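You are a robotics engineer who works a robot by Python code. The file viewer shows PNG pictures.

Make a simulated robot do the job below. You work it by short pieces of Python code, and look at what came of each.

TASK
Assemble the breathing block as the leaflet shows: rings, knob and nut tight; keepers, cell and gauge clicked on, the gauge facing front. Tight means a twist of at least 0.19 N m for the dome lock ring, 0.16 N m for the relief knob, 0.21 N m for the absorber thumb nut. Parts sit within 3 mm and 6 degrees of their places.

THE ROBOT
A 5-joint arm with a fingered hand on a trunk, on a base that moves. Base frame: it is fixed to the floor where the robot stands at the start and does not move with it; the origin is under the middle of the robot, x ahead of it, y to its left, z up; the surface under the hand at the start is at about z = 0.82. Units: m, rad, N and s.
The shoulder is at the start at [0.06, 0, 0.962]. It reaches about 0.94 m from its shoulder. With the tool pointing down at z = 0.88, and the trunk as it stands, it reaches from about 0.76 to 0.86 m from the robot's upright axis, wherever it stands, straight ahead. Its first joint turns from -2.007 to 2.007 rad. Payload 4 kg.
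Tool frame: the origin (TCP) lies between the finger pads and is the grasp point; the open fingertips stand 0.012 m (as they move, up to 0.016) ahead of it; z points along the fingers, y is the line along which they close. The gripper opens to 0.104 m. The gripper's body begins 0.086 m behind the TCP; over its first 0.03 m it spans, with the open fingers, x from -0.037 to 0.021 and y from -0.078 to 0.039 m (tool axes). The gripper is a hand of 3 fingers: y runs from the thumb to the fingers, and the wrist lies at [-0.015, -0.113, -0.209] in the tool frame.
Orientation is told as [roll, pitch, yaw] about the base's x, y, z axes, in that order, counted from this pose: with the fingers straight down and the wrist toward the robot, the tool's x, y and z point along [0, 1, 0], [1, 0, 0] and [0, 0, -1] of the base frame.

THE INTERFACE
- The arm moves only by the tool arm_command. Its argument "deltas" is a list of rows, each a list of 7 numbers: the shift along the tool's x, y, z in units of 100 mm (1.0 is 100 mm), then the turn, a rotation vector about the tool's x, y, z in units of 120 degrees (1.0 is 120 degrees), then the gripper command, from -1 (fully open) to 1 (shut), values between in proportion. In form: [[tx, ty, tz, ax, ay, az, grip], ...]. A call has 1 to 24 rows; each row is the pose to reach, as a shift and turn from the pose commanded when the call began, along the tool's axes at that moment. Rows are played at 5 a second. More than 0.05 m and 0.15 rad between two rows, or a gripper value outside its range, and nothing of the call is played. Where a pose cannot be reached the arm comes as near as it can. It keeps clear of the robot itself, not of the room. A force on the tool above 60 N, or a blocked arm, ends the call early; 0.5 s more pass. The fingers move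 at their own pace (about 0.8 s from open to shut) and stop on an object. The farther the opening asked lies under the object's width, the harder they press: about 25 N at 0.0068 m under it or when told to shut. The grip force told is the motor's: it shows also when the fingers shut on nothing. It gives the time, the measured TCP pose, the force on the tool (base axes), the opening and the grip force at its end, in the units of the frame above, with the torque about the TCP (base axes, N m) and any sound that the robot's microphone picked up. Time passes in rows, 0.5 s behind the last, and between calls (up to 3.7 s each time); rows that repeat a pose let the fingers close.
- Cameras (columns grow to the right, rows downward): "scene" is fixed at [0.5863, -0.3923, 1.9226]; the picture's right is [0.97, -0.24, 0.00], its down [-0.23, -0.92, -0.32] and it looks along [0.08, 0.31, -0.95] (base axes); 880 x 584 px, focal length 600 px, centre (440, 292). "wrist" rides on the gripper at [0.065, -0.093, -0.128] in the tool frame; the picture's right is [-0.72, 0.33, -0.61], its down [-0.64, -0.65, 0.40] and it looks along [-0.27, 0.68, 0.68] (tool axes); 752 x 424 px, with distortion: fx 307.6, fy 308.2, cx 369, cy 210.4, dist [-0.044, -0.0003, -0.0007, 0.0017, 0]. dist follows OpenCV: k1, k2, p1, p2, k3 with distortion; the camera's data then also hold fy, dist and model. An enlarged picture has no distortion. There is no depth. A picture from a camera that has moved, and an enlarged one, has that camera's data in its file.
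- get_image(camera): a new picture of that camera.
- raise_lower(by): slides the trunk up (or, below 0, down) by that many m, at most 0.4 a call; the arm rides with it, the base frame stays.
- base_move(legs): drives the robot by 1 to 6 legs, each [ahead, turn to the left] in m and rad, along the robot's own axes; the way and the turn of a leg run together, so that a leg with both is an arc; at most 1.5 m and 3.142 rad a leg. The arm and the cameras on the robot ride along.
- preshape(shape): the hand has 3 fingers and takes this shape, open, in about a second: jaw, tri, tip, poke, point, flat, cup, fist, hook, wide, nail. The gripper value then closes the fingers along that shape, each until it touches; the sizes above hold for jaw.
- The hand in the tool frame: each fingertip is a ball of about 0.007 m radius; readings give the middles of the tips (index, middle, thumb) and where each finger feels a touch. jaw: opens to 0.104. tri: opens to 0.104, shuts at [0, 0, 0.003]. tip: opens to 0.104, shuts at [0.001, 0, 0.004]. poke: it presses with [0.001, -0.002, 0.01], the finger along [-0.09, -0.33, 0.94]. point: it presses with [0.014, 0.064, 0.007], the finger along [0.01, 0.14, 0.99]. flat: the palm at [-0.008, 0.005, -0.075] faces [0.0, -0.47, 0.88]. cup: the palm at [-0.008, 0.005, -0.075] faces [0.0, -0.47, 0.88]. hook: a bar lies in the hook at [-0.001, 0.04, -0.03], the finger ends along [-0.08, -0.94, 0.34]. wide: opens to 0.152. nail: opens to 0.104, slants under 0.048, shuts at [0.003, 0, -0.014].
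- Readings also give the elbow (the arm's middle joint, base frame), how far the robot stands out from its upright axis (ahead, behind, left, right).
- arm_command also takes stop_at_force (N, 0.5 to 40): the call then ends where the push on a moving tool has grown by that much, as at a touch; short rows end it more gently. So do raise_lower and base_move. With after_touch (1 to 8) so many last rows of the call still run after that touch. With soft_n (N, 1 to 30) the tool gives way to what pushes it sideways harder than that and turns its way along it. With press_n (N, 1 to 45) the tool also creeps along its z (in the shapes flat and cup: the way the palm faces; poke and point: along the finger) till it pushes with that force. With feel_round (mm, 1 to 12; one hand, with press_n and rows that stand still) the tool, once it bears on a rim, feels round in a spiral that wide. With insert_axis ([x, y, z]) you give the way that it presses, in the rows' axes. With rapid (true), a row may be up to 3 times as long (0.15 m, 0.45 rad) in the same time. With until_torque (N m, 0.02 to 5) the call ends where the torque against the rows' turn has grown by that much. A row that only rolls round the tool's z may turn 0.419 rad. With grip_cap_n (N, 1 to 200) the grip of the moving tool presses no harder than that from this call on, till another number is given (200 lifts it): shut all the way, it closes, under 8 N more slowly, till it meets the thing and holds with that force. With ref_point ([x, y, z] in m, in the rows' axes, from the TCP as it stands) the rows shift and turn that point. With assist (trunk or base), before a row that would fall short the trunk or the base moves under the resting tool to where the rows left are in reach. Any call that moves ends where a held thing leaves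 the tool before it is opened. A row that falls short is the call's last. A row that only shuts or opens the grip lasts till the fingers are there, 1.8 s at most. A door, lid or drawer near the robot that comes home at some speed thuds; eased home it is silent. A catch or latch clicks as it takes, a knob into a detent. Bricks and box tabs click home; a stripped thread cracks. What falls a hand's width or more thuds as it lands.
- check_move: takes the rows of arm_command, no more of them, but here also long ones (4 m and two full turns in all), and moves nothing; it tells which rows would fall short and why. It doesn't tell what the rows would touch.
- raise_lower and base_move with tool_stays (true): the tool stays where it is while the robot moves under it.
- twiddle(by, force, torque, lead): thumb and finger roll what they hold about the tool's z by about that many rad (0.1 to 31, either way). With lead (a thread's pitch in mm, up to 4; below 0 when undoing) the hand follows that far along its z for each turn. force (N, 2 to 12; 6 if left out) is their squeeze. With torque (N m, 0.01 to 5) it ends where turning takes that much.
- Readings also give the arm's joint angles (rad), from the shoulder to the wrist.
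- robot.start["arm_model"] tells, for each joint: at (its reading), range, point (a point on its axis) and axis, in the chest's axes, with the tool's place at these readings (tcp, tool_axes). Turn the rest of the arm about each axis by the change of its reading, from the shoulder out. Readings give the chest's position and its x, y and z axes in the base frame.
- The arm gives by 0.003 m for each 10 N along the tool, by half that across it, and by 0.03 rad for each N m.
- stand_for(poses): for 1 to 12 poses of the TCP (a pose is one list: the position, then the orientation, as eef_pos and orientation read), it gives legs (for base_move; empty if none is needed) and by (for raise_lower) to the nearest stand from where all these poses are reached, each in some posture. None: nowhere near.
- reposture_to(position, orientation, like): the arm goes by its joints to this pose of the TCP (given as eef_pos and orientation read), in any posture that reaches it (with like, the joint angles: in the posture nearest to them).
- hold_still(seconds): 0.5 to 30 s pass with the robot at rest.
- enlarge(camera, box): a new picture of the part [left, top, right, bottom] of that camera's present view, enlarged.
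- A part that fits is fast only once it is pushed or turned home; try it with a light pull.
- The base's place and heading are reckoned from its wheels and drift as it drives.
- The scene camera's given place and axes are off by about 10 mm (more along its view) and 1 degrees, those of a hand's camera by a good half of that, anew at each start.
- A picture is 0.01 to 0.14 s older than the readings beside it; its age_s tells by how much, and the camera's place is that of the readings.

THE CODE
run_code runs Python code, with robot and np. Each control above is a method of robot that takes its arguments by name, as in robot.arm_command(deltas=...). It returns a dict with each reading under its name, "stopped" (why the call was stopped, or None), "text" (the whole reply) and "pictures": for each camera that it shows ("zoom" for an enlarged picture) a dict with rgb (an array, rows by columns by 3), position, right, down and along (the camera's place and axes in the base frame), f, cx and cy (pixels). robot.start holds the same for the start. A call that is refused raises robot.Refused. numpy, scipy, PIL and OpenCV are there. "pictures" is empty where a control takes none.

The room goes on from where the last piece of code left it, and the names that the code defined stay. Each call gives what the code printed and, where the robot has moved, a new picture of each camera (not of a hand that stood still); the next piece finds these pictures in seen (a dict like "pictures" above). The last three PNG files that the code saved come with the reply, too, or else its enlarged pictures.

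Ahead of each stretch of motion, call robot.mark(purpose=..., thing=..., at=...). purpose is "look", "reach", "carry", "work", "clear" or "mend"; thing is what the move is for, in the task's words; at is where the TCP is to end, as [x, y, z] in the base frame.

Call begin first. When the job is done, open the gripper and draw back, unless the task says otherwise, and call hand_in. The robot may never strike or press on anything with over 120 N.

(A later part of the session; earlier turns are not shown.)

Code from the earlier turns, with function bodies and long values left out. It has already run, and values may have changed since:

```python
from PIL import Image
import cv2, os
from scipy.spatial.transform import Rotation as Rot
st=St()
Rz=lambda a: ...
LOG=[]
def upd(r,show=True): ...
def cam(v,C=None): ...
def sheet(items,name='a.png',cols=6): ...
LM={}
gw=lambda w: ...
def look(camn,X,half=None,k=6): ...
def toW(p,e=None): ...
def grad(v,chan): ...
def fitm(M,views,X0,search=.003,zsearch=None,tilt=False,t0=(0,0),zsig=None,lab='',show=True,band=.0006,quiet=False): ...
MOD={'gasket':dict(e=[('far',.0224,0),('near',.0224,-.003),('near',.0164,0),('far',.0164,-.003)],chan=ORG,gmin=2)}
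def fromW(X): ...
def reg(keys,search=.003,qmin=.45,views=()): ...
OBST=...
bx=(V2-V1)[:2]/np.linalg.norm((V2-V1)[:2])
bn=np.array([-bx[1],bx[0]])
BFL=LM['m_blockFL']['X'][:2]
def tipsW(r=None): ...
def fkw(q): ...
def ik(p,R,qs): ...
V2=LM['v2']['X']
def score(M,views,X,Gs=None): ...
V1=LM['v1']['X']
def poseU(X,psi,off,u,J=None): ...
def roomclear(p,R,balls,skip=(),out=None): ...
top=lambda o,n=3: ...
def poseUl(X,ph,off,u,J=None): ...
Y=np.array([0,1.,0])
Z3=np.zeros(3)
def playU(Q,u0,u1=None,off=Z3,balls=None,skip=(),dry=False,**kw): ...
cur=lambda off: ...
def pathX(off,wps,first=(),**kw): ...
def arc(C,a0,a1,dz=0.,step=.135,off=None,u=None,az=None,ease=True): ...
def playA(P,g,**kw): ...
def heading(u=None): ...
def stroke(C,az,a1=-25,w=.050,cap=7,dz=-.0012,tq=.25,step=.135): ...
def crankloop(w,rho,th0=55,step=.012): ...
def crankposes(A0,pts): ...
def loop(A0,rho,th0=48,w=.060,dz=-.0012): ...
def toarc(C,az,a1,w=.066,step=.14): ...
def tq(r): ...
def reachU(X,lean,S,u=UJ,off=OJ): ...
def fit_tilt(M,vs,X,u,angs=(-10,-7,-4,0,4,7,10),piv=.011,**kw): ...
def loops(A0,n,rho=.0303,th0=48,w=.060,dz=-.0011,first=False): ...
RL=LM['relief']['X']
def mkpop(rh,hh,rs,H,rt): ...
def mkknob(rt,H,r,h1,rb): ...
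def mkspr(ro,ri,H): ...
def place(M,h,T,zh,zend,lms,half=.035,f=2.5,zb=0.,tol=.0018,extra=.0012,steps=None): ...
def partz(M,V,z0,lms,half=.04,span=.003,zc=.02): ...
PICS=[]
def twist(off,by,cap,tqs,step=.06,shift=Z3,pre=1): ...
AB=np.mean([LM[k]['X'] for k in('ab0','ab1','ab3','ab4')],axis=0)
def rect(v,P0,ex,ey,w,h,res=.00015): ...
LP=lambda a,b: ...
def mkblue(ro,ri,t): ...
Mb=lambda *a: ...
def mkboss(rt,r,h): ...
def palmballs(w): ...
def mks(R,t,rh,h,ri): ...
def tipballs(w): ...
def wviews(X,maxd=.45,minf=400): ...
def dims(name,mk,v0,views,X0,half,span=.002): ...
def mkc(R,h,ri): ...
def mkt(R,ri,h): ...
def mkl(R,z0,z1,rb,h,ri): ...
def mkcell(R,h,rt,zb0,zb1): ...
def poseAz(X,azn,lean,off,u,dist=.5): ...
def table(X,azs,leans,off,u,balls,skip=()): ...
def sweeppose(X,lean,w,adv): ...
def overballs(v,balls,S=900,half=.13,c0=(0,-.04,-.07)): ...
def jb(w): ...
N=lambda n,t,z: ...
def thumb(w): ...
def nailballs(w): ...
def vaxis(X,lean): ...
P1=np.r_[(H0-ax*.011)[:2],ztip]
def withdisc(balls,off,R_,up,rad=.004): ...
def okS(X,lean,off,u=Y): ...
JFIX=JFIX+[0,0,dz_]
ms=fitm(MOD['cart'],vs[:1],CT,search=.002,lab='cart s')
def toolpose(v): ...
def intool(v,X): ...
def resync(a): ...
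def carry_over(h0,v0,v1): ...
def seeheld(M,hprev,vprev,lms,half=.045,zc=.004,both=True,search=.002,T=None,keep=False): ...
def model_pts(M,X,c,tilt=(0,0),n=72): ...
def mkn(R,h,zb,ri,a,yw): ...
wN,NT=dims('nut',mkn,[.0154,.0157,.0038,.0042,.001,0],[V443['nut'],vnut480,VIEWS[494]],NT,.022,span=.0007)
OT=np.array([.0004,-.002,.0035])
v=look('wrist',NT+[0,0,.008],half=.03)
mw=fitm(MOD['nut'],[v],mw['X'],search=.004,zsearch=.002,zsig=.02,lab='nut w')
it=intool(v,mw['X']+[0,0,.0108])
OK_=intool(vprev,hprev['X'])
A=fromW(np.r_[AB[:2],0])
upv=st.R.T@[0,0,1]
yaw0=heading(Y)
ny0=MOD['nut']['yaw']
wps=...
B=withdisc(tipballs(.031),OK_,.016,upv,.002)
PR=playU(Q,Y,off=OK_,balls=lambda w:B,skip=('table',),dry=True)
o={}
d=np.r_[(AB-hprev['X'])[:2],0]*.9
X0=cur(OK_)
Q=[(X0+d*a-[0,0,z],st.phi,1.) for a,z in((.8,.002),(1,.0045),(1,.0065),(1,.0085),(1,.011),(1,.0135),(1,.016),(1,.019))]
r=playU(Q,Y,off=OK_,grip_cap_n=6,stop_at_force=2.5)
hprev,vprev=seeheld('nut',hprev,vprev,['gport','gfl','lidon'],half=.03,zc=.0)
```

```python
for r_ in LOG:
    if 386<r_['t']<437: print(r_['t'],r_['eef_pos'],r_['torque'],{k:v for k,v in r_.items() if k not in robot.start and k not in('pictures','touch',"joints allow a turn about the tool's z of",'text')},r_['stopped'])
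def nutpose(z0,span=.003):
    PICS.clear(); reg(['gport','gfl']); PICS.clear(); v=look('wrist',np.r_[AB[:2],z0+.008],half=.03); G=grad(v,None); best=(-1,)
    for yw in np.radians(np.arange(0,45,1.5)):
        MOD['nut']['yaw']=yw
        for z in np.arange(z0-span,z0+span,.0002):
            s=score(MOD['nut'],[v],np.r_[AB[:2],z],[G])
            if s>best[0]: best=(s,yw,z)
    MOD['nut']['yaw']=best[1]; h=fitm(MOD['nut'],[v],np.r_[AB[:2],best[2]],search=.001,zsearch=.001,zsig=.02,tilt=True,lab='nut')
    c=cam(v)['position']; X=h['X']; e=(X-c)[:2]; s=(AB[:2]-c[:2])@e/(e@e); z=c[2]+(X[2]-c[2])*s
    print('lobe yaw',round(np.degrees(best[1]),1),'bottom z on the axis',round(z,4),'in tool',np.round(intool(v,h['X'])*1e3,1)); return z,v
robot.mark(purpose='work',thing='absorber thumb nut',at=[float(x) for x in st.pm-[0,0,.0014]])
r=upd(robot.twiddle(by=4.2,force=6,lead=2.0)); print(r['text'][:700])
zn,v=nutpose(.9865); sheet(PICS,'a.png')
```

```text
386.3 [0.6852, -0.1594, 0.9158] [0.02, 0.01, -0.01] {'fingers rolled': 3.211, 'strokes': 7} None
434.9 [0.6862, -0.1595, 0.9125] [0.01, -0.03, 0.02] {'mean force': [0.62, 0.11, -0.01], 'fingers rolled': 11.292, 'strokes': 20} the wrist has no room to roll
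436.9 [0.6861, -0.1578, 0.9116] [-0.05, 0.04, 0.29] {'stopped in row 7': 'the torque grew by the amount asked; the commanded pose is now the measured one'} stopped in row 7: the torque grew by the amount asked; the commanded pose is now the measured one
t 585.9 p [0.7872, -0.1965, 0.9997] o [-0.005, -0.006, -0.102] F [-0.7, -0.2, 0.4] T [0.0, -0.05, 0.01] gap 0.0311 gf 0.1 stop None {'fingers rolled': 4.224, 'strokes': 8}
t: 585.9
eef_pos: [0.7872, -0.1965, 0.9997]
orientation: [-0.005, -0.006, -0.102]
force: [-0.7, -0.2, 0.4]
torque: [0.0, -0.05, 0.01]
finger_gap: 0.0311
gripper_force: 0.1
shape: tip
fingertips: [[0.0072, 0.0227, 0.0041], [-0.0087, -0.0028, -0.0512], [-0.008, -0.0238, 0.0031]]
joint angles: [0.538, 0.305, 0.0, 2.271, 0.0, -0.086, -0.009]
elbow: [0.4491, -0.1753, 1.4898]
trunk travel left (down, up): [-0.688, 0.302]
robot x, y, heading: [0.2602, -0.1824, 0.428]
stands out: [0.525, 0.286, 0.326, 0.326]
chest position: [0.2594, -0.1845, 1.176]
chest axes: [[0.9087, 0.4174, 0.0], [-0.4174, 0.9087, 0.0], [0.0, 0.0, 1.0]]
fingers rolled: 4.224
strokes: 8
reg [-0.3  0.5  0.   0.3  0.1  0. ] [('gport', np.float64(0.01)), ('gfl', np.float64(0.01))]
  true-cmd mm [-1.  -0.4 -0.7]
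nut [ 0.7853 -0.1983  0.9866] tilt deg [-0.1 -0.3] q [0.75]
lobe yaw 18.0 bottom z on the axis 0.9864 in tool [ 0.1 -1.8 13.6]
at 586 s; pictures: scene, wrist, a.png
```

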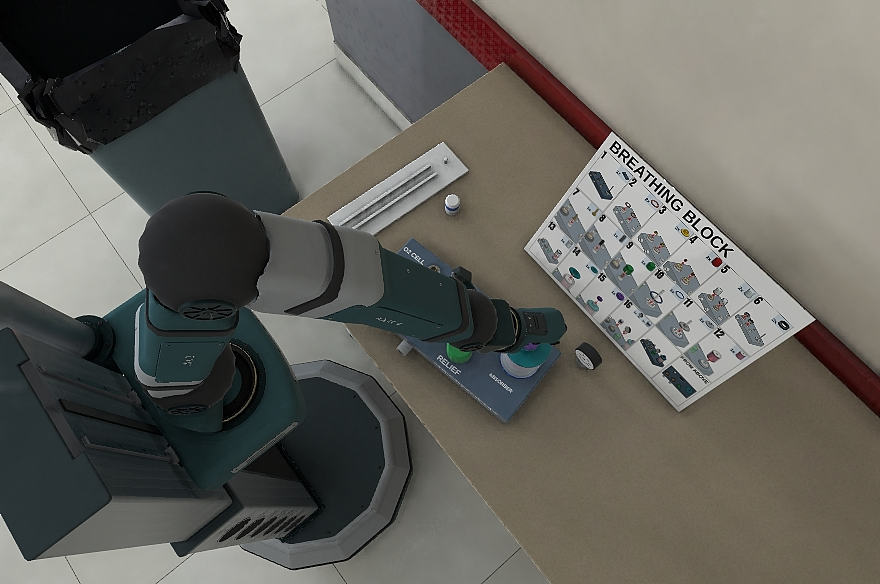

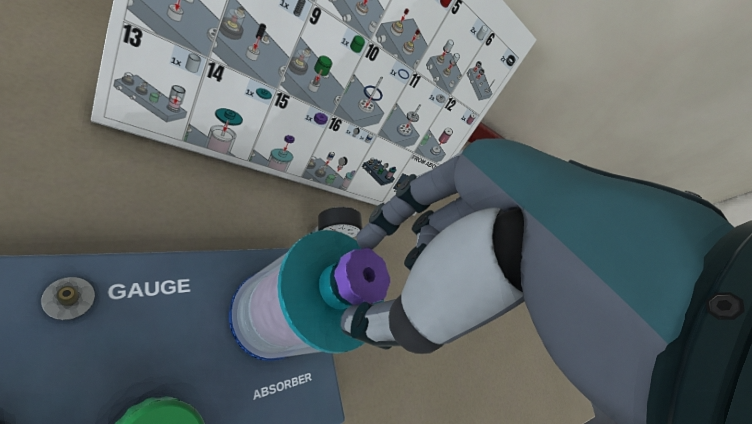

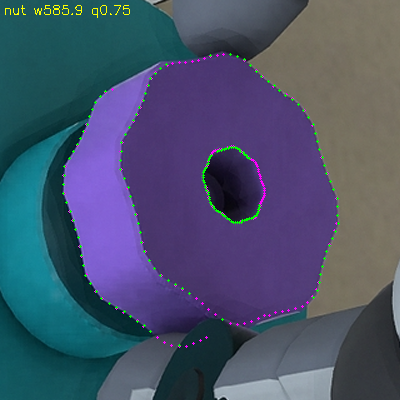

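```python
robot.mark(purpose='work',thing='absorber thumb nut',at=[float(x) for x in st.pm-[0,0,.0044]])
r=upd(robot.twiddle(by=17,force=6,lead=2.0,torque=.32)); print(r['text'][:900])
zn,v=nutpose(.983); sheet(PICS,'a.png')
```

```text
t 637.4 p [0.7881, -0.1951, 0.9948] o [-0.005, -0.006, -0.102] F [0.1, 0.3, 0.0] T [-0.01, 0.01, -0.01] gap 0.0296 gf 4.4 stop the wrist has no room to roll {'mean force': [0.22, 0.25, 0.09], 'touch': [[-0.001, 0.015, 0.0043], None, [0.0007, -0.0176, 0.003]], 'fingers rolled': 14.783, 'strokes': 22}
t: 637.4
eef_pos: [0.7881, -0.1951, 0.9948]
orientation: [-0.005, -0.006, -0.102]
force: [0.1, 0.3, 0.0]
mean force: [0.22, 0.25, 0.09]
torque: [-0.01, 0.01, -0.01]
finger_gap: 0.0296
gripper_force: 4.4
shape: tip
fingertips: [[0.0003, 0.0204, 0.0041], [-0.0079, -0.003, -0.0561], [0.0007, -0.0233, 0.0027]]
touch: [[-0.001, 0.015, 0.0043], -, [0.0007, -0.0176, 0.003]]
joint angles: [0.538, 0.318, 0.0, 2.272, 0.0, -0.099, -0.009]
elbow: [0.4562, -0.1751, 1.4871]
trunk travel left (down, up): [-0.688, 0.302]
robot x, y, heading: [0.2602, -0.1824, 0.428]
stands out: [0.519, 0.286, 0.326, 0.326]
chest position: [0.2594, -0.1844, 1.176]
chest axes: [[0.9088, 0.4173, -0.0001], [-0.4173, 0.9088, 0.0], [0.0, 0.0001, 1.0]]
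fingers rolled: 14.783
strokes: 22
stopped: the wrist has no room to roll
reg [-0.8  1.2  0.   0.5  0.5  0.1] [('gport', np.float64(0.03)), ('gfl', np.float64(0.04))]
  true-cmd mm [-0.6  1.7 -5.6]
nut [ 0.7856 -0.1981  0.9814] tilt deg [-0.2 -0.4] q [0.76]
lobe yaw 21.0 bottom z on the axis 0.9812 in tool [ 0.1 -1.5 12.9]
at 637 s; pictures: scene, wrist, a.png
```

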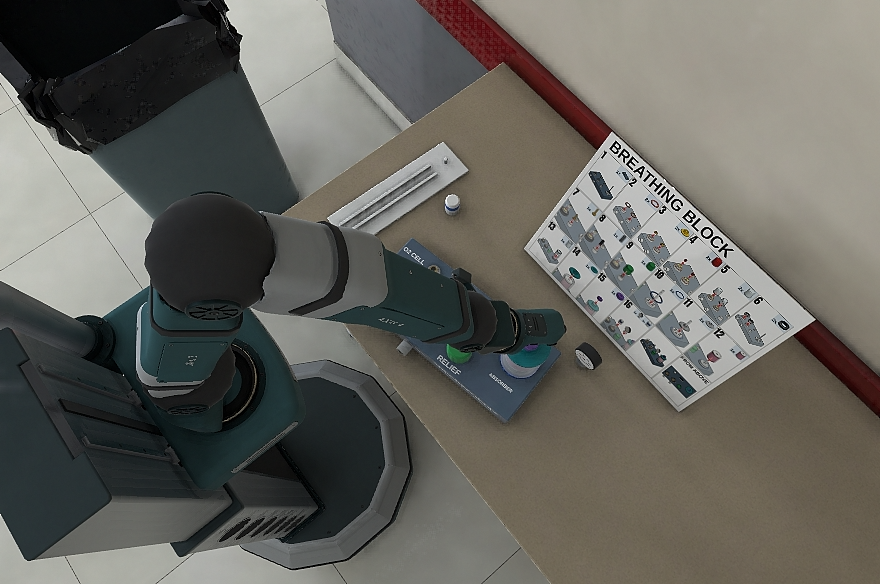

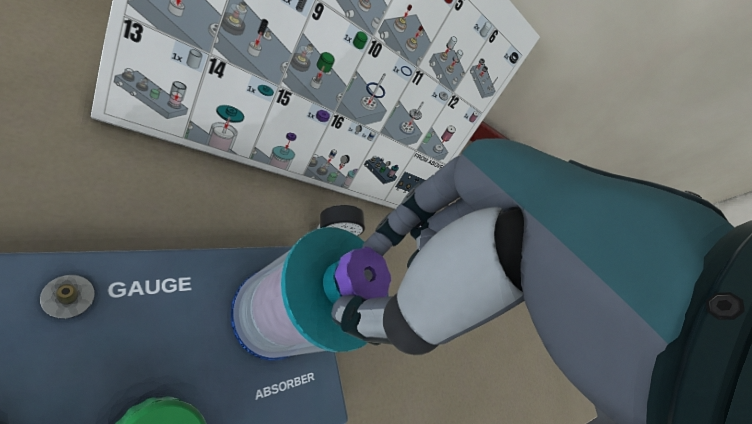

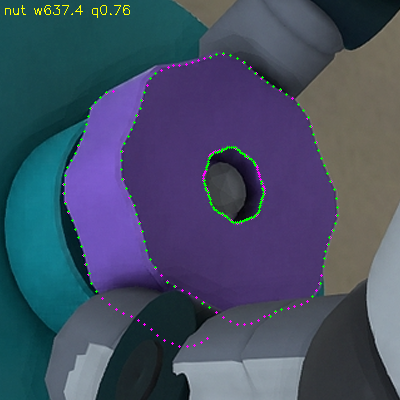

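```python
st.p=st.pm.copy(); st.phi=0.; st.R=poseUl(st.p,0.,Z3,Y)[1]; print(np.degrees(Rot.from_matrix(st.Rm@st.R.T).as_rotvec()))
ONUT=np.array([.0001,-.0015,.0035]); robot.mark(purpose='work',thing='absorber thumb nut',at=[float(x) for x in st.p])
r=twist(ONUT,-15,cap=22,tqs=.34,pre=2)
zn,v=nutpose(.9812,span=.001); sheet(PICS,'a.png')
```

```text
[-0.3205 -0.3123  0.2018]
t 639.8 p [0.7879, -0.1949, 0.995] o [0.182, -0.006, -0.366] F [-0.7, -1.4, 0.3] T [0.01, 0.02, 0.17] gap 0.0262 gf 21.8 stop None {'touch': [[0.0011, 0.0146, 0.0037], None, [-0.0028, -0.0157, 0.0026]], "joints allow a turn about the tool's z of": [0.0, 0.0]}
   turned -15.0 torque about the axis 0.168 [[-0.0006, 0.0176, 0.0033], [-0.0086, -0.0037, -0.0585], [-0.003, -0.021, 0.0022]] None
reg [-0.4  0.2 -0.   0.2  0.2  0.1] [('gport', np.float64(0.02)), ('gfl', np.float64(0.02))]
  true-cmd mm [-0.3  1.4  0.3]
nut [ 0.7852 -0.198   0.9817] tilt deg [-0.3 -0.2] q [0.67]
lobe yaw 21.0 bottom z on the axis 0.9809 in tool [-2.6 -1.3 12.4]
at 640 s; pictures: scene, wrist, a.png
```

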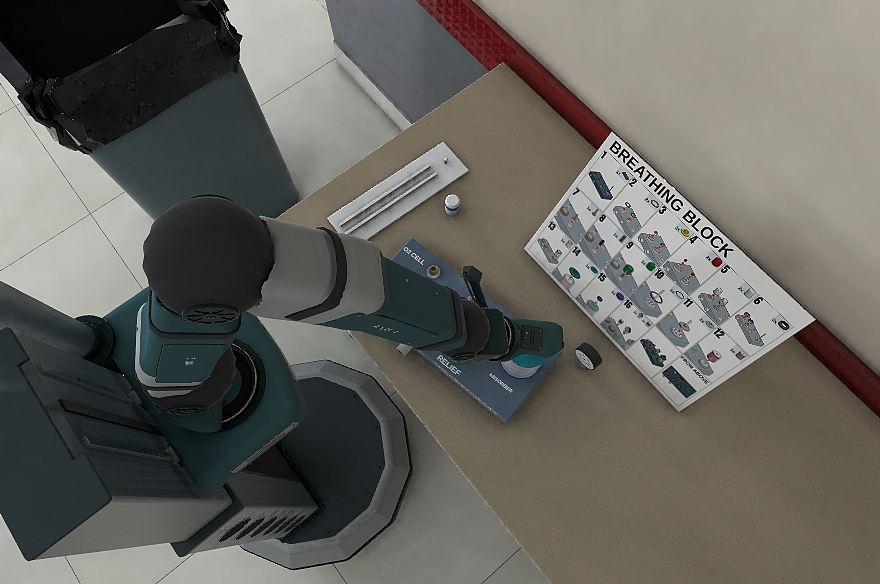

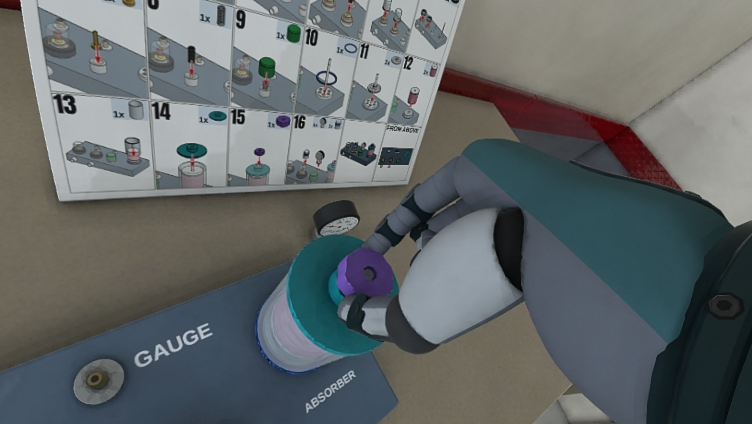

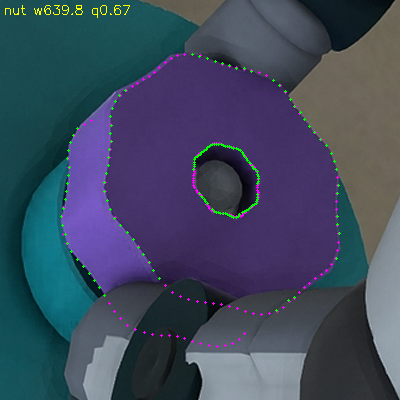

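```python
r=twist(ONUT,-13,cap=25,tqs=.17,pre=1)
zn,v=nutpose(.9812,span=.001); sheet(PICS,'a.png')
```

```text
t 642.5 p [0.7931, -0.1997, 0.9968] o [0.372, -0.009, -0.592] F [6.0, -3.4, -2.0] T [0.02, -0.02, 0.01] gap 0.0046 gf 25.2 stop stopped in row 7: the held thing left the tool; the commanded pose is now the measured one {'touch': [[0.0033, 0.0034, -0.0002], None, None], "joints allow a turn about the tool's z of": [0.0, 0.0], 'stopped in row 7': 'the held thing left the tool; the commanded pose is now the measured one'}
   turned -12.9 torque about the axis 0.02 [[0.0024, 0.0039, 0.0027], [-0.0086, -0.0037, -0.0585], [0.0092, 0.0077, -0.0041]] None
reg [0. 0. 0. 0. 0. 0.] []
  true-cmd mm [0. 0. 0.]
nut [ 0.7853 -0.1982  0.9831] tilt deg [ 1.1 -2.5] q [0.19]
lobe yaw 9.0 bottom z on the axis 0.9826 in tool [-7.7 -8.  10.6]
at 643 s; pictures: scene, wrist, a.png
```

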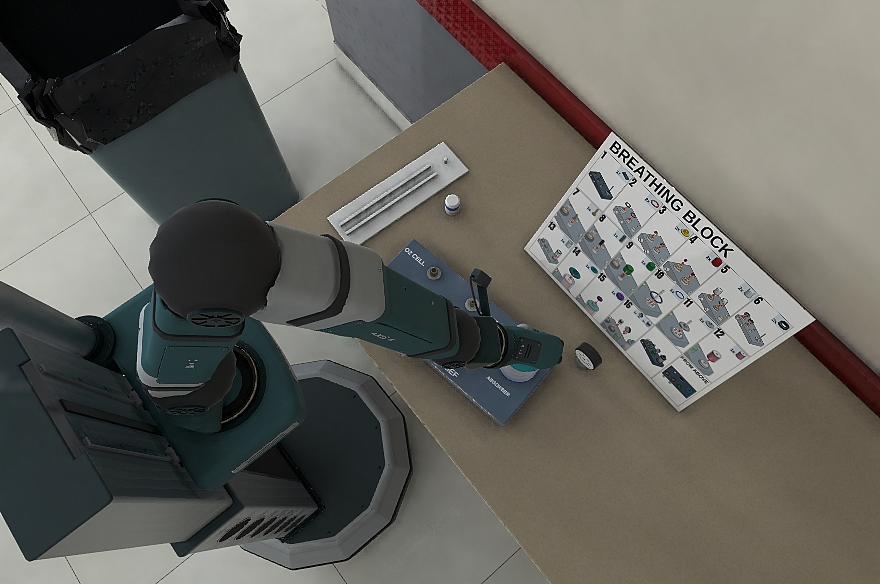

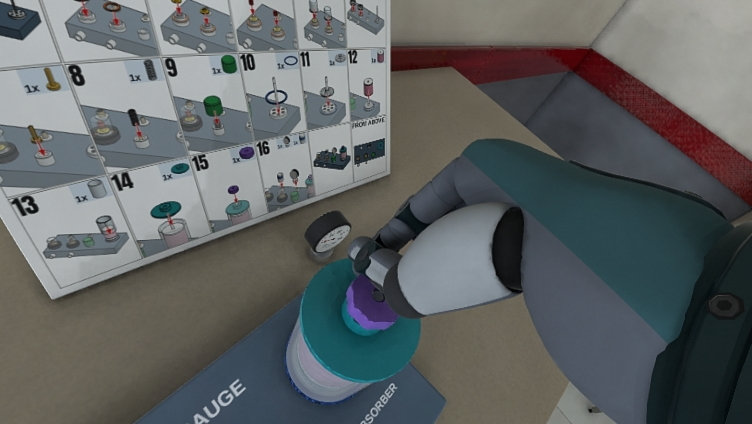

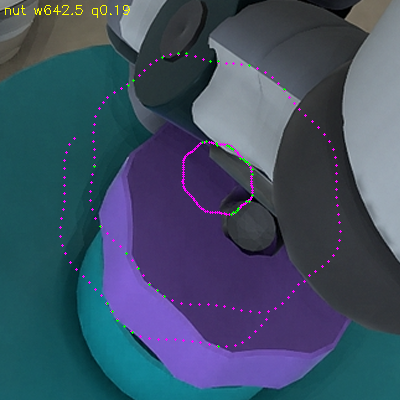

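```python
v=look('wrist',np.r_[AB[:2],.99],half=.05); vs_=look('scene',np.r_[AB[:2],.9],k=3)
Image.fromarray(np.hstack([cv2.resize(np.clip(v['rgb']*1.4,0,255).astype(np.uint8),(1036,584)),np.clip(vs_['rgb']*1.3,0,255).astype(np.uint8)])).save('a.png')
print(st.r['text'])
PICS.clear()
for k in('cellport','cellfl','gport','gfl'):
    L=LM[k]; vv=look('scene',L['X']); m=fitm(MOD[L['M']],[vv],L['X'],search=.012,lab=k); print((m['X']-L['X'])*1e3)
sheet(PICS,'b.png')
```

```text
t: 642.5
eef_pos: [0.7931, -0.1997, 0.9968]
orientation: [0.372, -0.009, -0.592]
force: [6.0, -3.4, -2.0]
torque: [0.02, -0.02, 0.01]
finger_gap: 0.0046
gripper_force: 25.2
shape: tip
fingertips: [[0.0024, 0.0039, 0.0027], [-0.0086, -0.0037, -0.0585], [0.0092, 0.0077, -0.0041]]
touch: [[0.0033, 0.0034, -0.0002], -, -]
joint angles: [0.578, 0.325, 0.0, 2.351, 0.0, -0.274, 0.571]
elbow: [0.4578, -0.1814, 1.4861]
joints allow a turn about the tool's z of: [0.0, 0.0]
trunk travel left (down, up): [-0.688, 0.302]
robot x, y, heading: [0.2601, -0.1824, 0.428]
stands out: [0.503, 0.286, 0.326, 0.326]
chest position: [0.2621, -0.1872, 1.175]
chest axes: [[0.9088, 0.4173, -0.0007], [-0.4173, 0.9088, 0.0008], [0.001, -0.0004, 1.0]]
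stopped in row 7: the held thing left the tool; the commanded pose is now the measured one
cellport [0.6788 0.0013 0.8867] tilt deg [ 0. -0.] q [1.]
[ 0.1457 -3.1279  0.    ]
cellfl [0.6788 0.0014 0.8726] tilt deg [ 0. -0.] q [0.99]
[ 0.1305 -3.1027  0.    ]
gport [ 0.7309 -0.0779  0.8868] tilt deg [0. 0.] q [1.]
[-1.9095 -4.5327 -0.    ]
gfl [ 0.7309 -0.0778  0.8726] tilt deg [ 0. -0.] q [0.88]
[-1.8924 -4.4986  0.    ]
at 643 s; pictures: a.png, b.png
```

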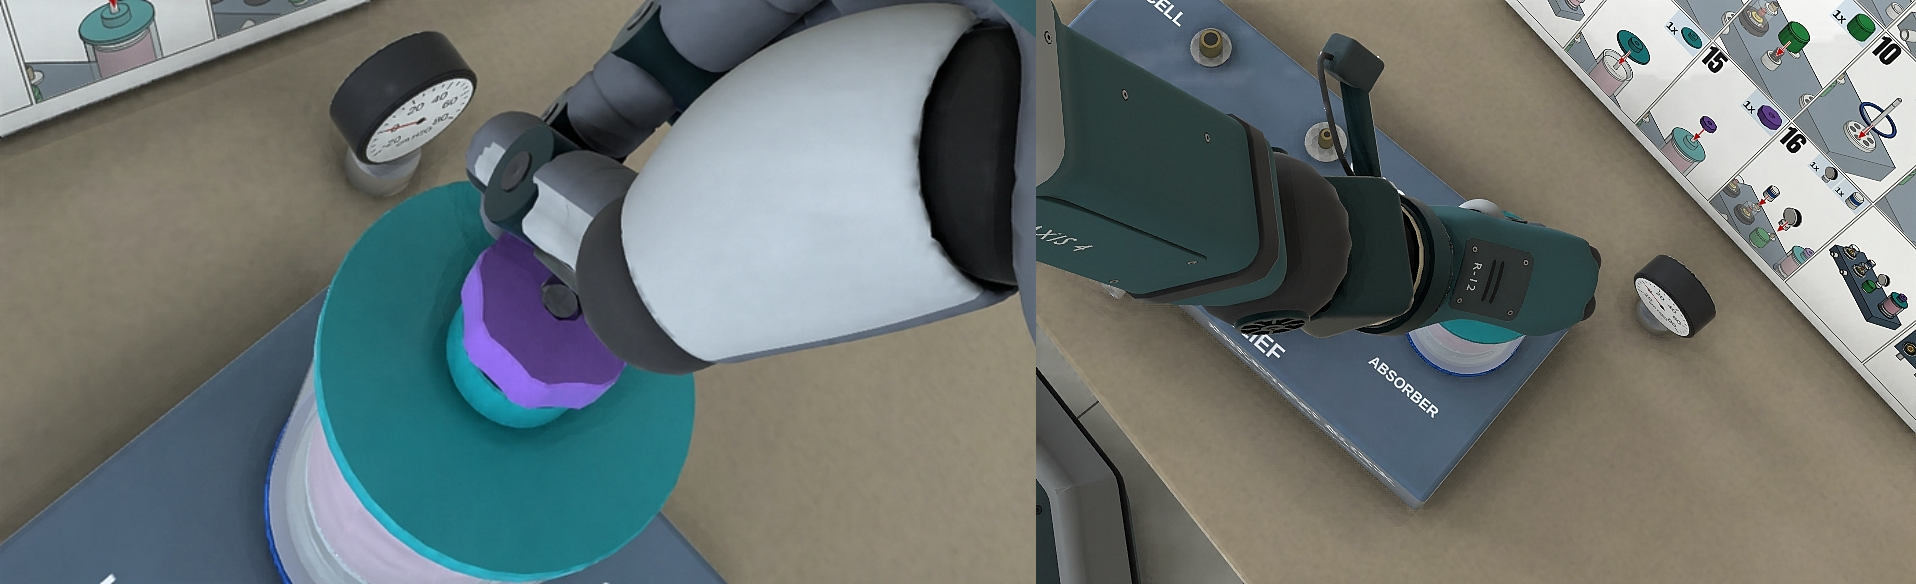

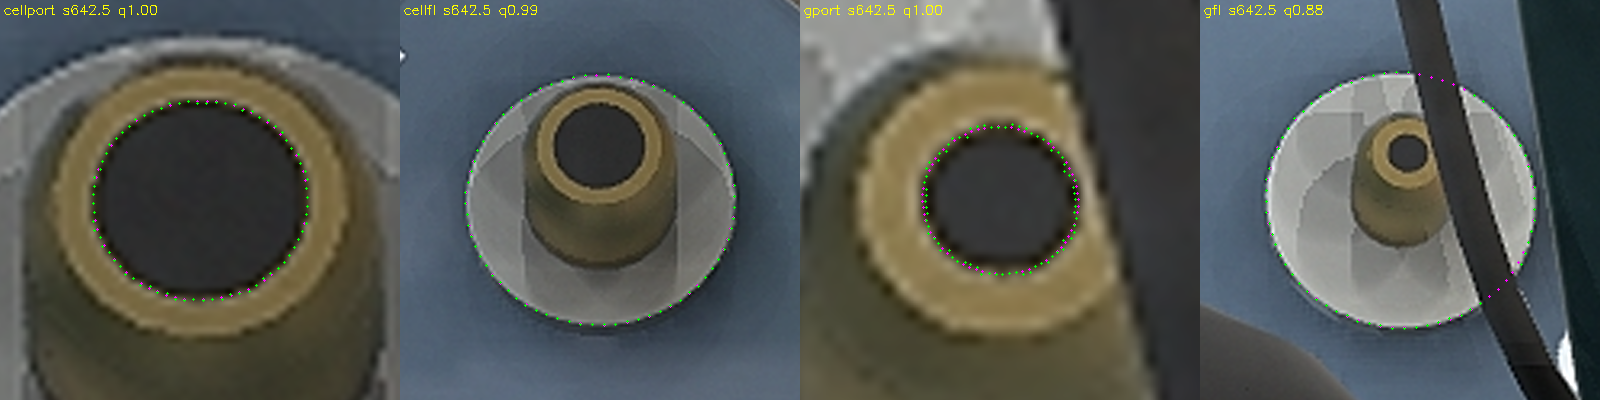

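```python
old=np.array([LM[k]['X'][:2] for k in('cellfl','gfl')]); new=np.array([[.67883,.00135],[.7309,-.07785]])
def moveblock(old,new):
    global AB,BFL,bx,bn,V1,V2,RL
    a=np.arctan2(*(new[1]-new[0])[::-1])-np.arctan2(*(old[1]-old[0])[::-1]); R2=Rz(a)[:2,:2]; tr=lambda X:np.r_[R2@(np.array(X)[:2]-old.mean(0))+new.mean(0),np.array(X)[2:]]
    for k in('cellport','cellfl','gport','gfl','kp1','kp2','lidon','bluefl','ab0','ab1','ab2','ab3','ab4','v1','v2','relief'): LM[k]['X']=tr(LM[k]['X'])
    for k in OBST:
        if k not in('gauge','cell'): OBST[k]=(tr(OBST[k][0]),)+tuple(OBST[k][1:])
    AB=tr(AB); BFL=tr(BFL); bx=R2@bx[:2]; bn=R2@bn[:2]; print('block turned',np.degrees(a),'AB',AB,'bn heading',np.degrees(np.arctan2(bn[1],bn[0])))
AB_old=AB.copy(); moveblock(old,new)
st.R=fkw(ik(st.pm,st.Rm,st.r['joint angles']))[1]; st.p=st.pm.copy(); st.phi=.372
yv=st.R@Y; yv[2]=0; X0=cur(ONUT); XT=fromW(np.r_[AB[:2],1.022])
robot.mark(purpose='mend',thing='absorber thumb nut',at=[float(x) for x in XT])
Q=[(X0+yv*.003+[0,0,.001],.372,1.),(X0+yv*.004+[0,0,.008],.372,1.),(X0+yv*.003+[0,0,.018],.372,gw(.01)),(X0+[0,0,.026],.33,gw(.04))]
c_=X0+[0,0,.028]; n=8
Q+=[(c_+(XT-c_)*min(1,(i+1)/5),.33+(np.radians(-20)-.33)*[.1,.24,.39,.54,.69,.83,.94,1][i],gw(.05)) for i in range(n)]
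r=playU(Q,Y,off=ONUT,grip_cap_n=2); print(r['fingertips'])
PICS.clear(); ms={}
for k in('cellfl','gfl','kp1','kp2'):
    L=LM[k]; vv=look('scene',L['X']); ms[k]=fitm(MOD[L['M']],[vv],L['X'],search=.003,lab=k); print((ms[k]['X']-L['X'])*1e3)
vv=look('scene',np.r_[AB[:2],.97]); m=fitm(MOD['lid'],[vv],LM['lidon']['X'],search=.003,lab='lid'); print((m['X']-LM['lidon']['X'])*1e3); P1=PICS[:]
zn,v=nutpose(.9812,span=.001); sheet(P1+PICS,'a.png',cols=3)
```

```text
block turned -1.5211487122030463 AB [ 0.7805 -0.2041  0.8798] bn heading 33.582529644228906
Traceback (most recent call last):
  File "code263", line 16, in <module>
    r=playU(Q,Y,off=ONUT,grip_cap_n=2); print(r['fingertips'])
  File "code126", line 19, in playU
    r=playR(PR,[q[2] for q in Q],**kw)
  File "code61", line 22, in playR
    r=upd(robot.arm_command(deltas=rows,**kw)); st.p,st.R=np.array(q[-1][0]),q[-1][1]; st.g=rows[-1][-1]
          ~~~~~~~~~~~~~~~~~^^^^^^^^^^^^^^^^^^
Refused: row 6 steps farther than a row can; nothing moved
at 643 s; pictures: scene, wrist
```

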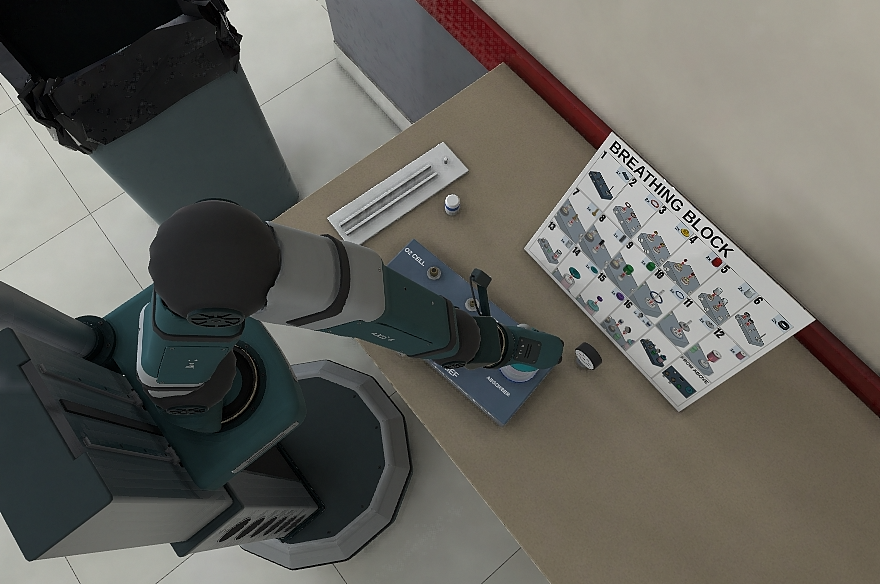

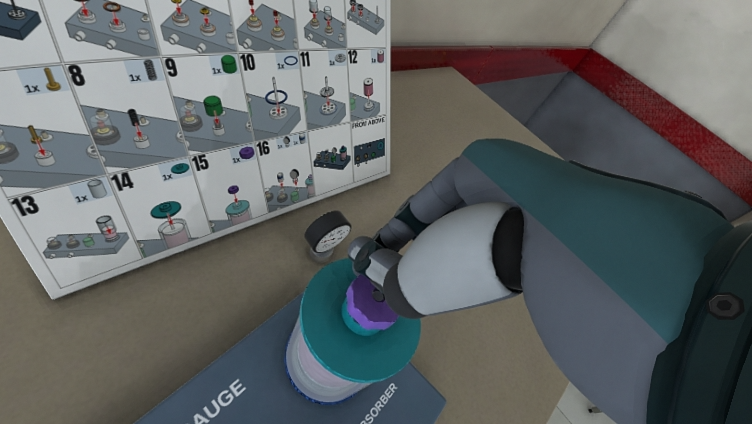

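```python
Q=Q[:4]; n=10
Q+=[(c_+(XT-c_)*min(1,(i+1)/6),.33+(np.radians(-20)-.33)*[.08,.19,.30,.41,.52,.63,.74,.85,.94,1][i],gw(.05)) for i in range(n)]
r=playU(Q,Y,off=ONUT,grip_cap_n=2); print(r['fingertips'])
PICS.clear(); ms={}
for k in('cellfl','gfl','kp1','kp2'):
    L=LM[k]; vv=look('scene',L['X']); ms[k]=fitm(MOD[L['M']],[vv],L['X'],search=.003,lab=k); print((ms[k]['X']-L['X'])*1e3)
vv=look('scene',np.r_[AB[:2],.97]); m=fitm(MOD['lid'],[vv],LM['lidon']['X'],search=.003,lab='lid'); print((m['X']-LM['lidon']['X'])*1e3); P1=PICS[:]
zn,v=nutpose(.9812,span=.001); sheet(P1+PICS,'a.png',cols=3)
```

```text
t 645.8 p [0.7808, -0.1995, 1.0249] o [-0.352, -0.002, 0.354] F [0.9, 0.1, -0.5] T [0.03, 0.01, 0.02] gap 0.0491 gf 0.0 stop None {"joints allow a turn about the tool's z of": [0.0, 0.0]}
   read-cmd mm [-1.3  1.  -0.4]
   touch None 
[[-0.0007, 0.0324, 0.0043], [-0.0088, -0.0035, -0.047], [-0.0006, -0.0332, 0.0037]]
cellfl [ 0.6809 -0.0008  0.8726] tilt deg [0. 0.] q [0.17]
[ 2.107  -2.1719  0.    ]
gfl [ 0.7337 -0.0816  0.8726] tilt deg [0. 0.] q [0.15]
[ 2.7784 -3.7623  0.    ]
kp1 [ 0.5873 -0.0141  0.9186] tilt deg [0. 0.] q [0.]
[ 1.25 -2.25  0.  ]
kp2 [ 0.6332 -0.0852  0.9186] tilt deg [-0.  0.] q [0.08]
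[-2.1494  1.7354  0.    ]
lid [ 0.7808 -0.2047  0.959 ] tilt deg [ 0. -0.] q [0.3]
[ 0.2373 -0.5617  0.    ]
reg [ 0.8  0.8  0.1  0.6 -0.1 -0.4] [('gport', np.float64(0.06)), ('gfl', np.float64(0.04))]
  true-cmd mm [-0.5  1.9 -0.3]
nut [ 0.7803 -0.2039  0.9813] tilt deg [-0.3 -0.1] q [0.92]
lobe yaw 13.5 bottom z on the axis 0.9811 in tool [11.9 -1.6 41.4]
at 646 s; pictures: scene, wrist, a.png
```

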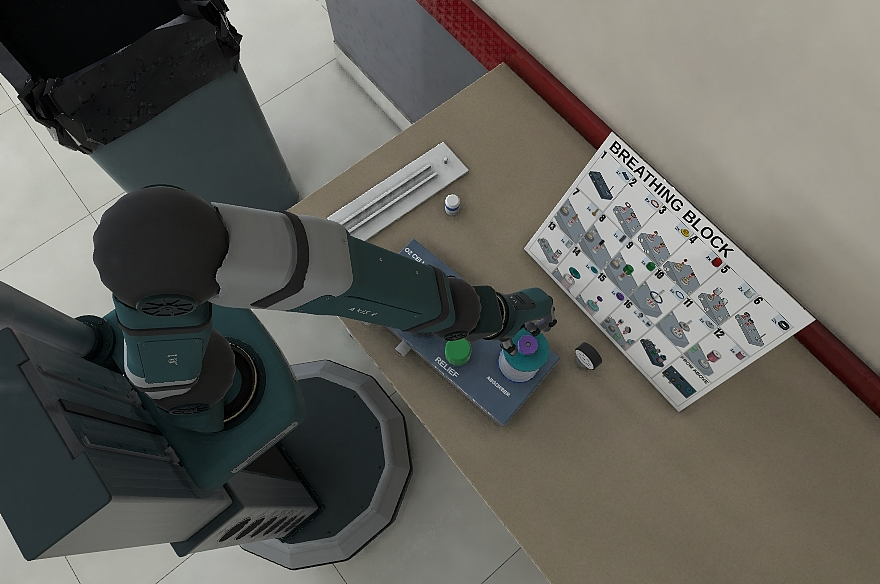

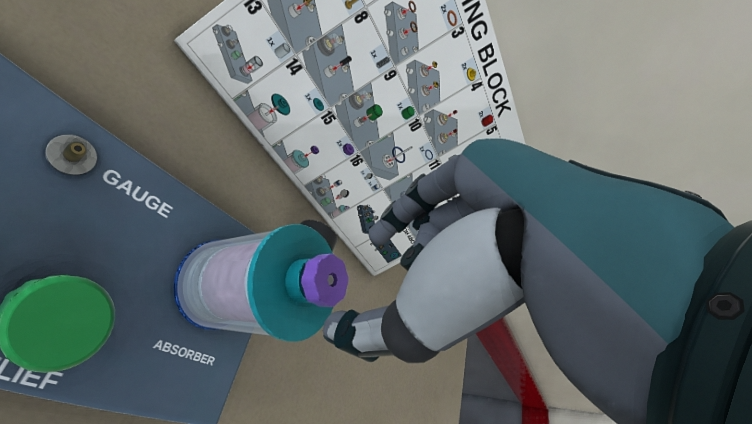

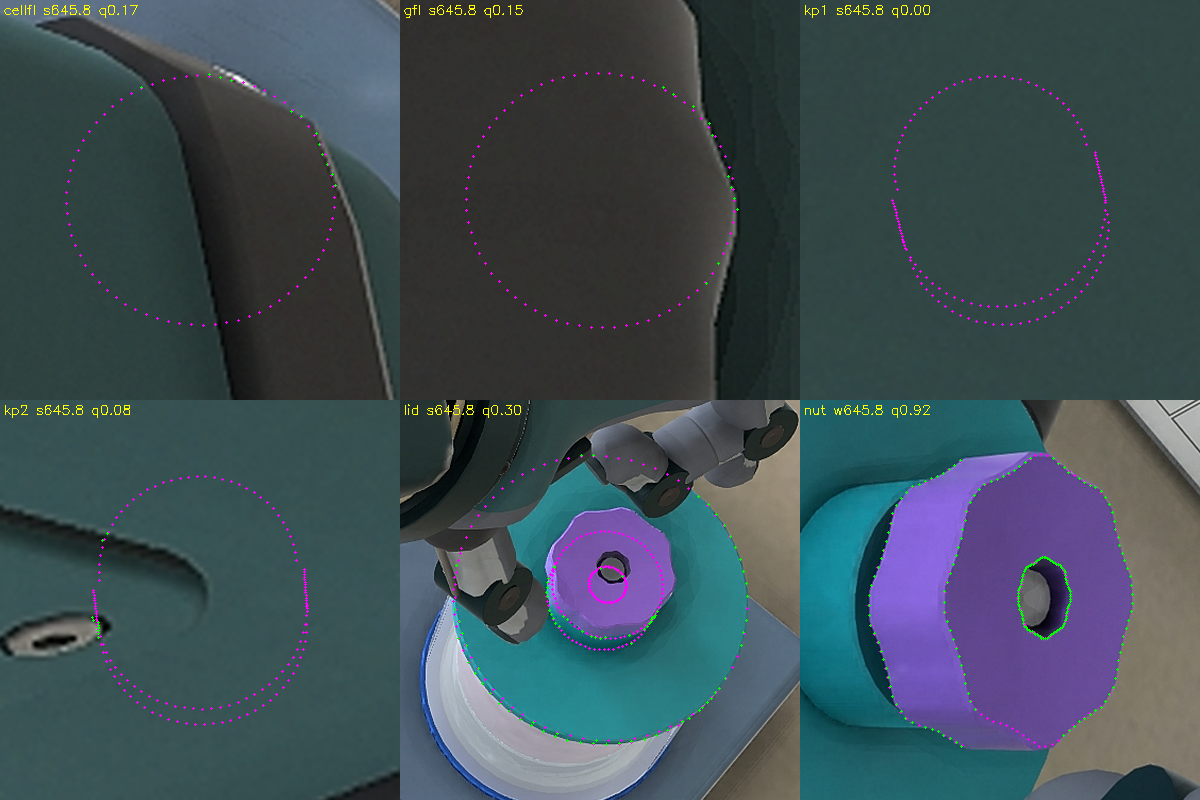

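```python
Xn=toW(st.p+st.R@intool(v,np.r_[AB[:2],.9904]))[0]; XT=st.p+st.R@intool(v,np.r_[AB[:2],.9904]); X0=cur(ONUT); d=XT-X0; print(d*1e3)
robot.mark(purpose='reach',thing='absorber thumb nut',at=[float(x) for x in st.p+d])
Q=[(X0+d*[a,a,b],np.radians(-20-6*a),gw(w)) for a,b,w in((.4,.12,.05),(.8,.4,.045),(1,.72,.041),(1,.92,.041),(1,1,.041))]
r=playU(Q,Y,off=ONUT,grip_cap_n=25,stop_at_force=4)
zn,v=nutpose(.9812,span=.001); it=intool(v,np.r_[AB[:2],.9904]); print(it,heading(Y)); sheet(PICS,'a.png')
```

```text
[  0.6813  -2.0129 -30.5949]
t 647.6 p [0.781, -0.2007, 0.9941] o [-0.45, 0.0, 0.458] F [-0.2, 0.1, 0.4] T [-0.02, 0.02, 0.0] gap 0.0388 gf 0.0 stop None {"joints allow a turn about the tool's z of": [0.0, 0.0]}
   read-cmd mm [-1.5  1.4 -0.5]
   touch None 
reg [-0.  -1.2 -0.1 -0.4  0.2  0.2] [('gport', np.float64(0.05)), ('gfl', np.float64(0.05))]
  true-cmd mm [-1.5  0.3 -0.5]
nut [ 0.78   -0.2039  0.9821] tilt deg [-0.  -0.5] q [0.92]
lobe yaw 13.5 bottom z on the axis 0.9817 in tool [ 4.2 -1.  11.3]
[ 0.0003 -0.0006  0.004 ] 26.339217335835823
at 648 s; pictures: scene, wrist, a.png
```

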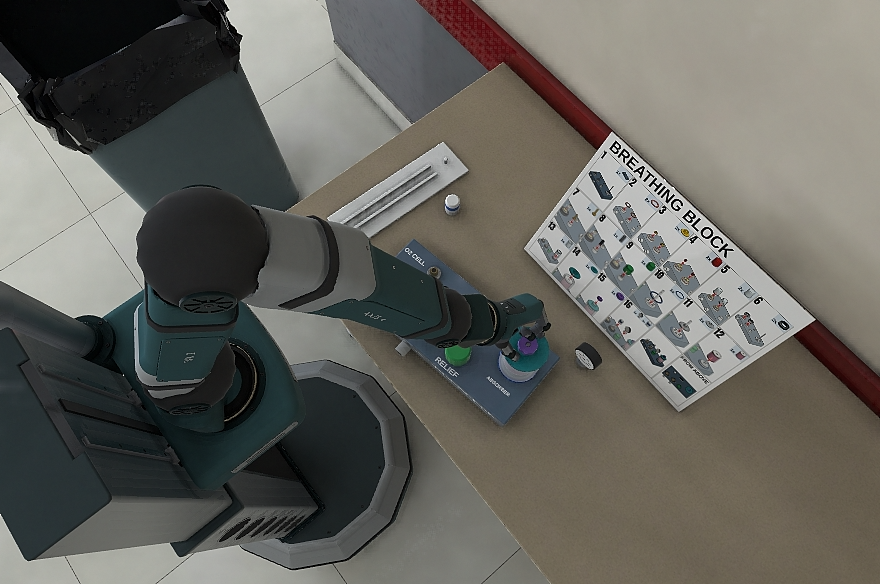

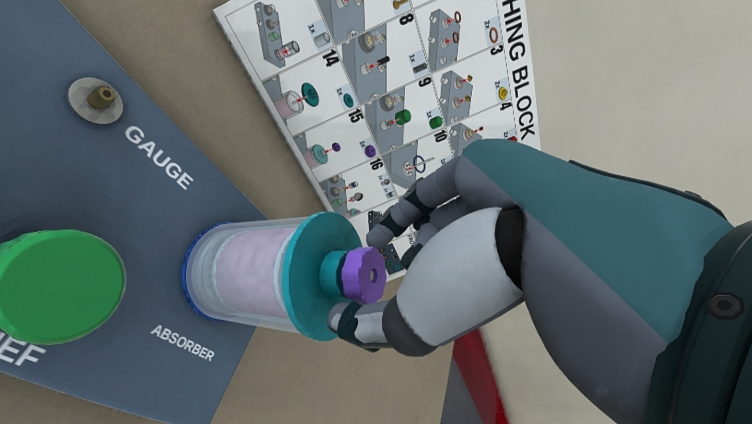

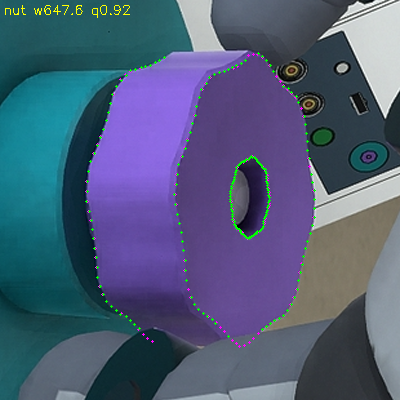

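```python
def twist2(C,by,g,tqs,pre=0,step=.06,cap=25):
    az=np.arctan2(*(C-JFIX)[1::-1]); a0=heading(Y)-np.degrees(az); P=[poseU(C,az+np.radians(a0),ONUT,Y)]*pre+arc(C,a0,a0+by,az=az,step=step,off=ONUT,u=Y)
    r=playA(P,g,grip_cap_n=cap,until_torque=tqs); F=np.array(r['force']); T=np.array(r['torque'])
    print('   turned',round(heading(Y)-np.degrees(az)-a0,1),'torque about the axis',round(float(T[2]+np.cross(-st.Rm@ONUT,F)[2]),3),r['fingertips'],r.get('heard')); return r
CN=st.p+st.R@np.array([it[0],it[1]+.0005,it[2]]); GN=gw(.0185)
robot.mark(purpose='work',thing='absorber thumb nut',at=[float(x) for x in st.p])
r=playU([(CN,st.phi,gw(.034)),(CN,st.phi,GN),(CN,st.phi,GN)],Y,off=ONUT,grip_cap_n=25); print(r['fingertips'])
r=twist2(CN,-18,GN,.30)
zn,v=nutpose(.9812,span=.001); sheet(PICS,'a.png')
```

```text
t 649.1 p [0.7755, -0.1983, 0.9928] o [-0.448, 0.002, 0.462] F [-13.1, 3.3, 0.3] T [-0.05, 0.02, -0.02] gap 0.0261 gf 24.9 stop None {'mean force': [-3.72, -1.05, 1.12], 'touch': [[0.0093, 0.0046, -0.0001], None, [-0.0011, -0.0106, 0.0014]], "joints allow a turn about the tool's z of": [0.0, 0.0]}
   read-cmd mm [-8.3  3.3 -1.3]
   touch [[0.0093, 0.0046, -0.0001], None, [-0.0011, -0.0106, 0.0014]] 
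[[0.0109, 0.0008, -0.0026], [-0.009, -0.0032, -0.0543], [0.0003, -0.0127, 0.0013]]
t 650.8 p [0.7716, -0.1958, 0.9883] o [-0.272, 0.017, 0.273] F [-14.5, 9.7, 2.5] T [0.02, -0.06, 0.12] gap 0.0168 gf 0.1 stop stopped in row 7: the held thing left the tool; the commanded pose is now the measured one {'touch': [[-0.0036, 0.0135, -0.0012], None, None], "joints allow a turn about the tool's z of": [0.0, 0.0], 'stopped in row 7': 'the held thing left the tool; the commanded pose is now the measured one'}
   turned -10.7 torque about the axis 0.15 [[0.0019, 0.008, 0.002], [-0.0097, -0.0039, -0.0466], [-0.0005, -0.0172, 0.0032]] None
reg [0. 0. 0. 0. 0. 0.] []
  true-cmd mm [0. 0. 0.]
nut [ 0.7785 -0.2014  0.9824] tilt deg [1.1 2.1] q [0.31]
lobe yaw 36.0 bottom z on the axis 0.9799 in tool [-3.3  6.9  5.8]
at 651 s; pictures: scene, wrist, a.png
```

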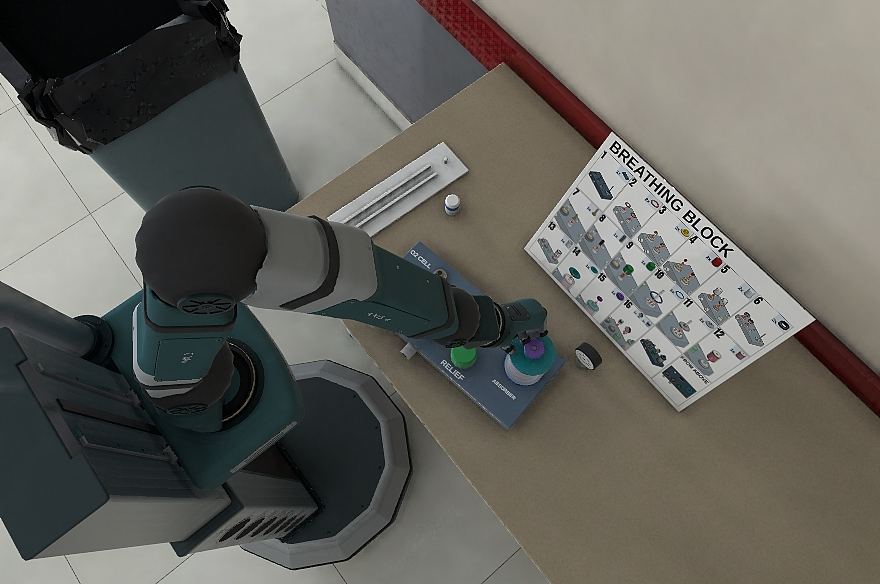

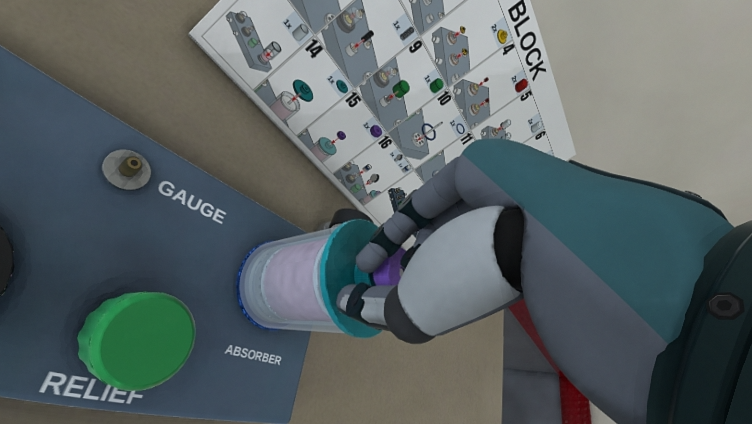

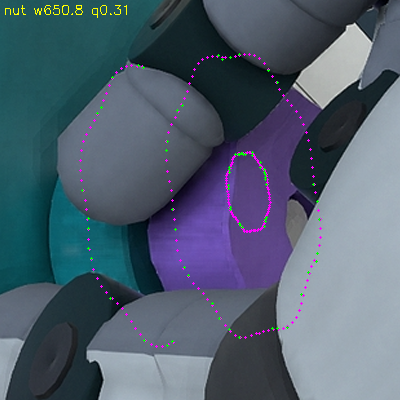

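```python
r=upd(robot.hold_still(seconds=.5)); print(r['fingertips'])
v=look('wrist',np.r_[AB[:2],.985],half=.05); vs_=look('scene',np.r_[AB[:2],.98])
Image.fromarray(np.hstack([cv2.resize(np.clip(v['rgb']*1.4,0,255).astype(np.uint8),(1036,584)),np.clip(vs_['rgb']*1.3,0,255).astype(np.uint8)])).save('a.png')
PICS.clear(); m=fitm(MOD['lid'],[vs_],LM['lidon']['X']+[.01,-.007,0],search=.012,lab='lid'); print((m['X']-LM['lidon']['X'])*1e3)
L=LM['gfl']; vv=look('wrist',L['X'],half=.05); mg=fitm(MOD[L['M']],[vv],L['X']+[.008,-.007,0],search=.012,lab='gfl'); print((mg['X']-L['X'])*1e3); sheet(PICS,'b.png')
print(tipsW())
```

```text
t 651.4 p [0.7701, -0.1947, 0.9873] o [-0.271, 0.022, 0.273] F [-17.2, 9.3, 1.1] T [-0.01, 0.0, 0.15] gap 0.0186 gf 0.1 stop None {'mean force': [-16.11, 8.87, 1.8], 'touch': [[-0.0042, 0.0134, 0.0021], None, None]}
[[0.0012, 0.0112, 0.0019], [-0.0097, -0.0039, -0.0466], [-0.0005, -0.0172, 0.0032]]
lid [ 0.7891 -0.213   0.959 ] tilt deg [0. 0.] q [0.33]
[ 8.4677 -8.8548  0.    ]
gfl [ 0.7392 -0.086   0.8726] tilt deg [-0.  0.] q [1.]
[ 8.2676 -8.1258 -0.    ]
[[ 0.7801 -0.1931  0.9849]
 [ 0.7659 -0.1944  1.0349]
 [ 0.7532 -0.2025  0.9847]]
at 651 s; pictures: scene, wrist, a.png, b.png
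```

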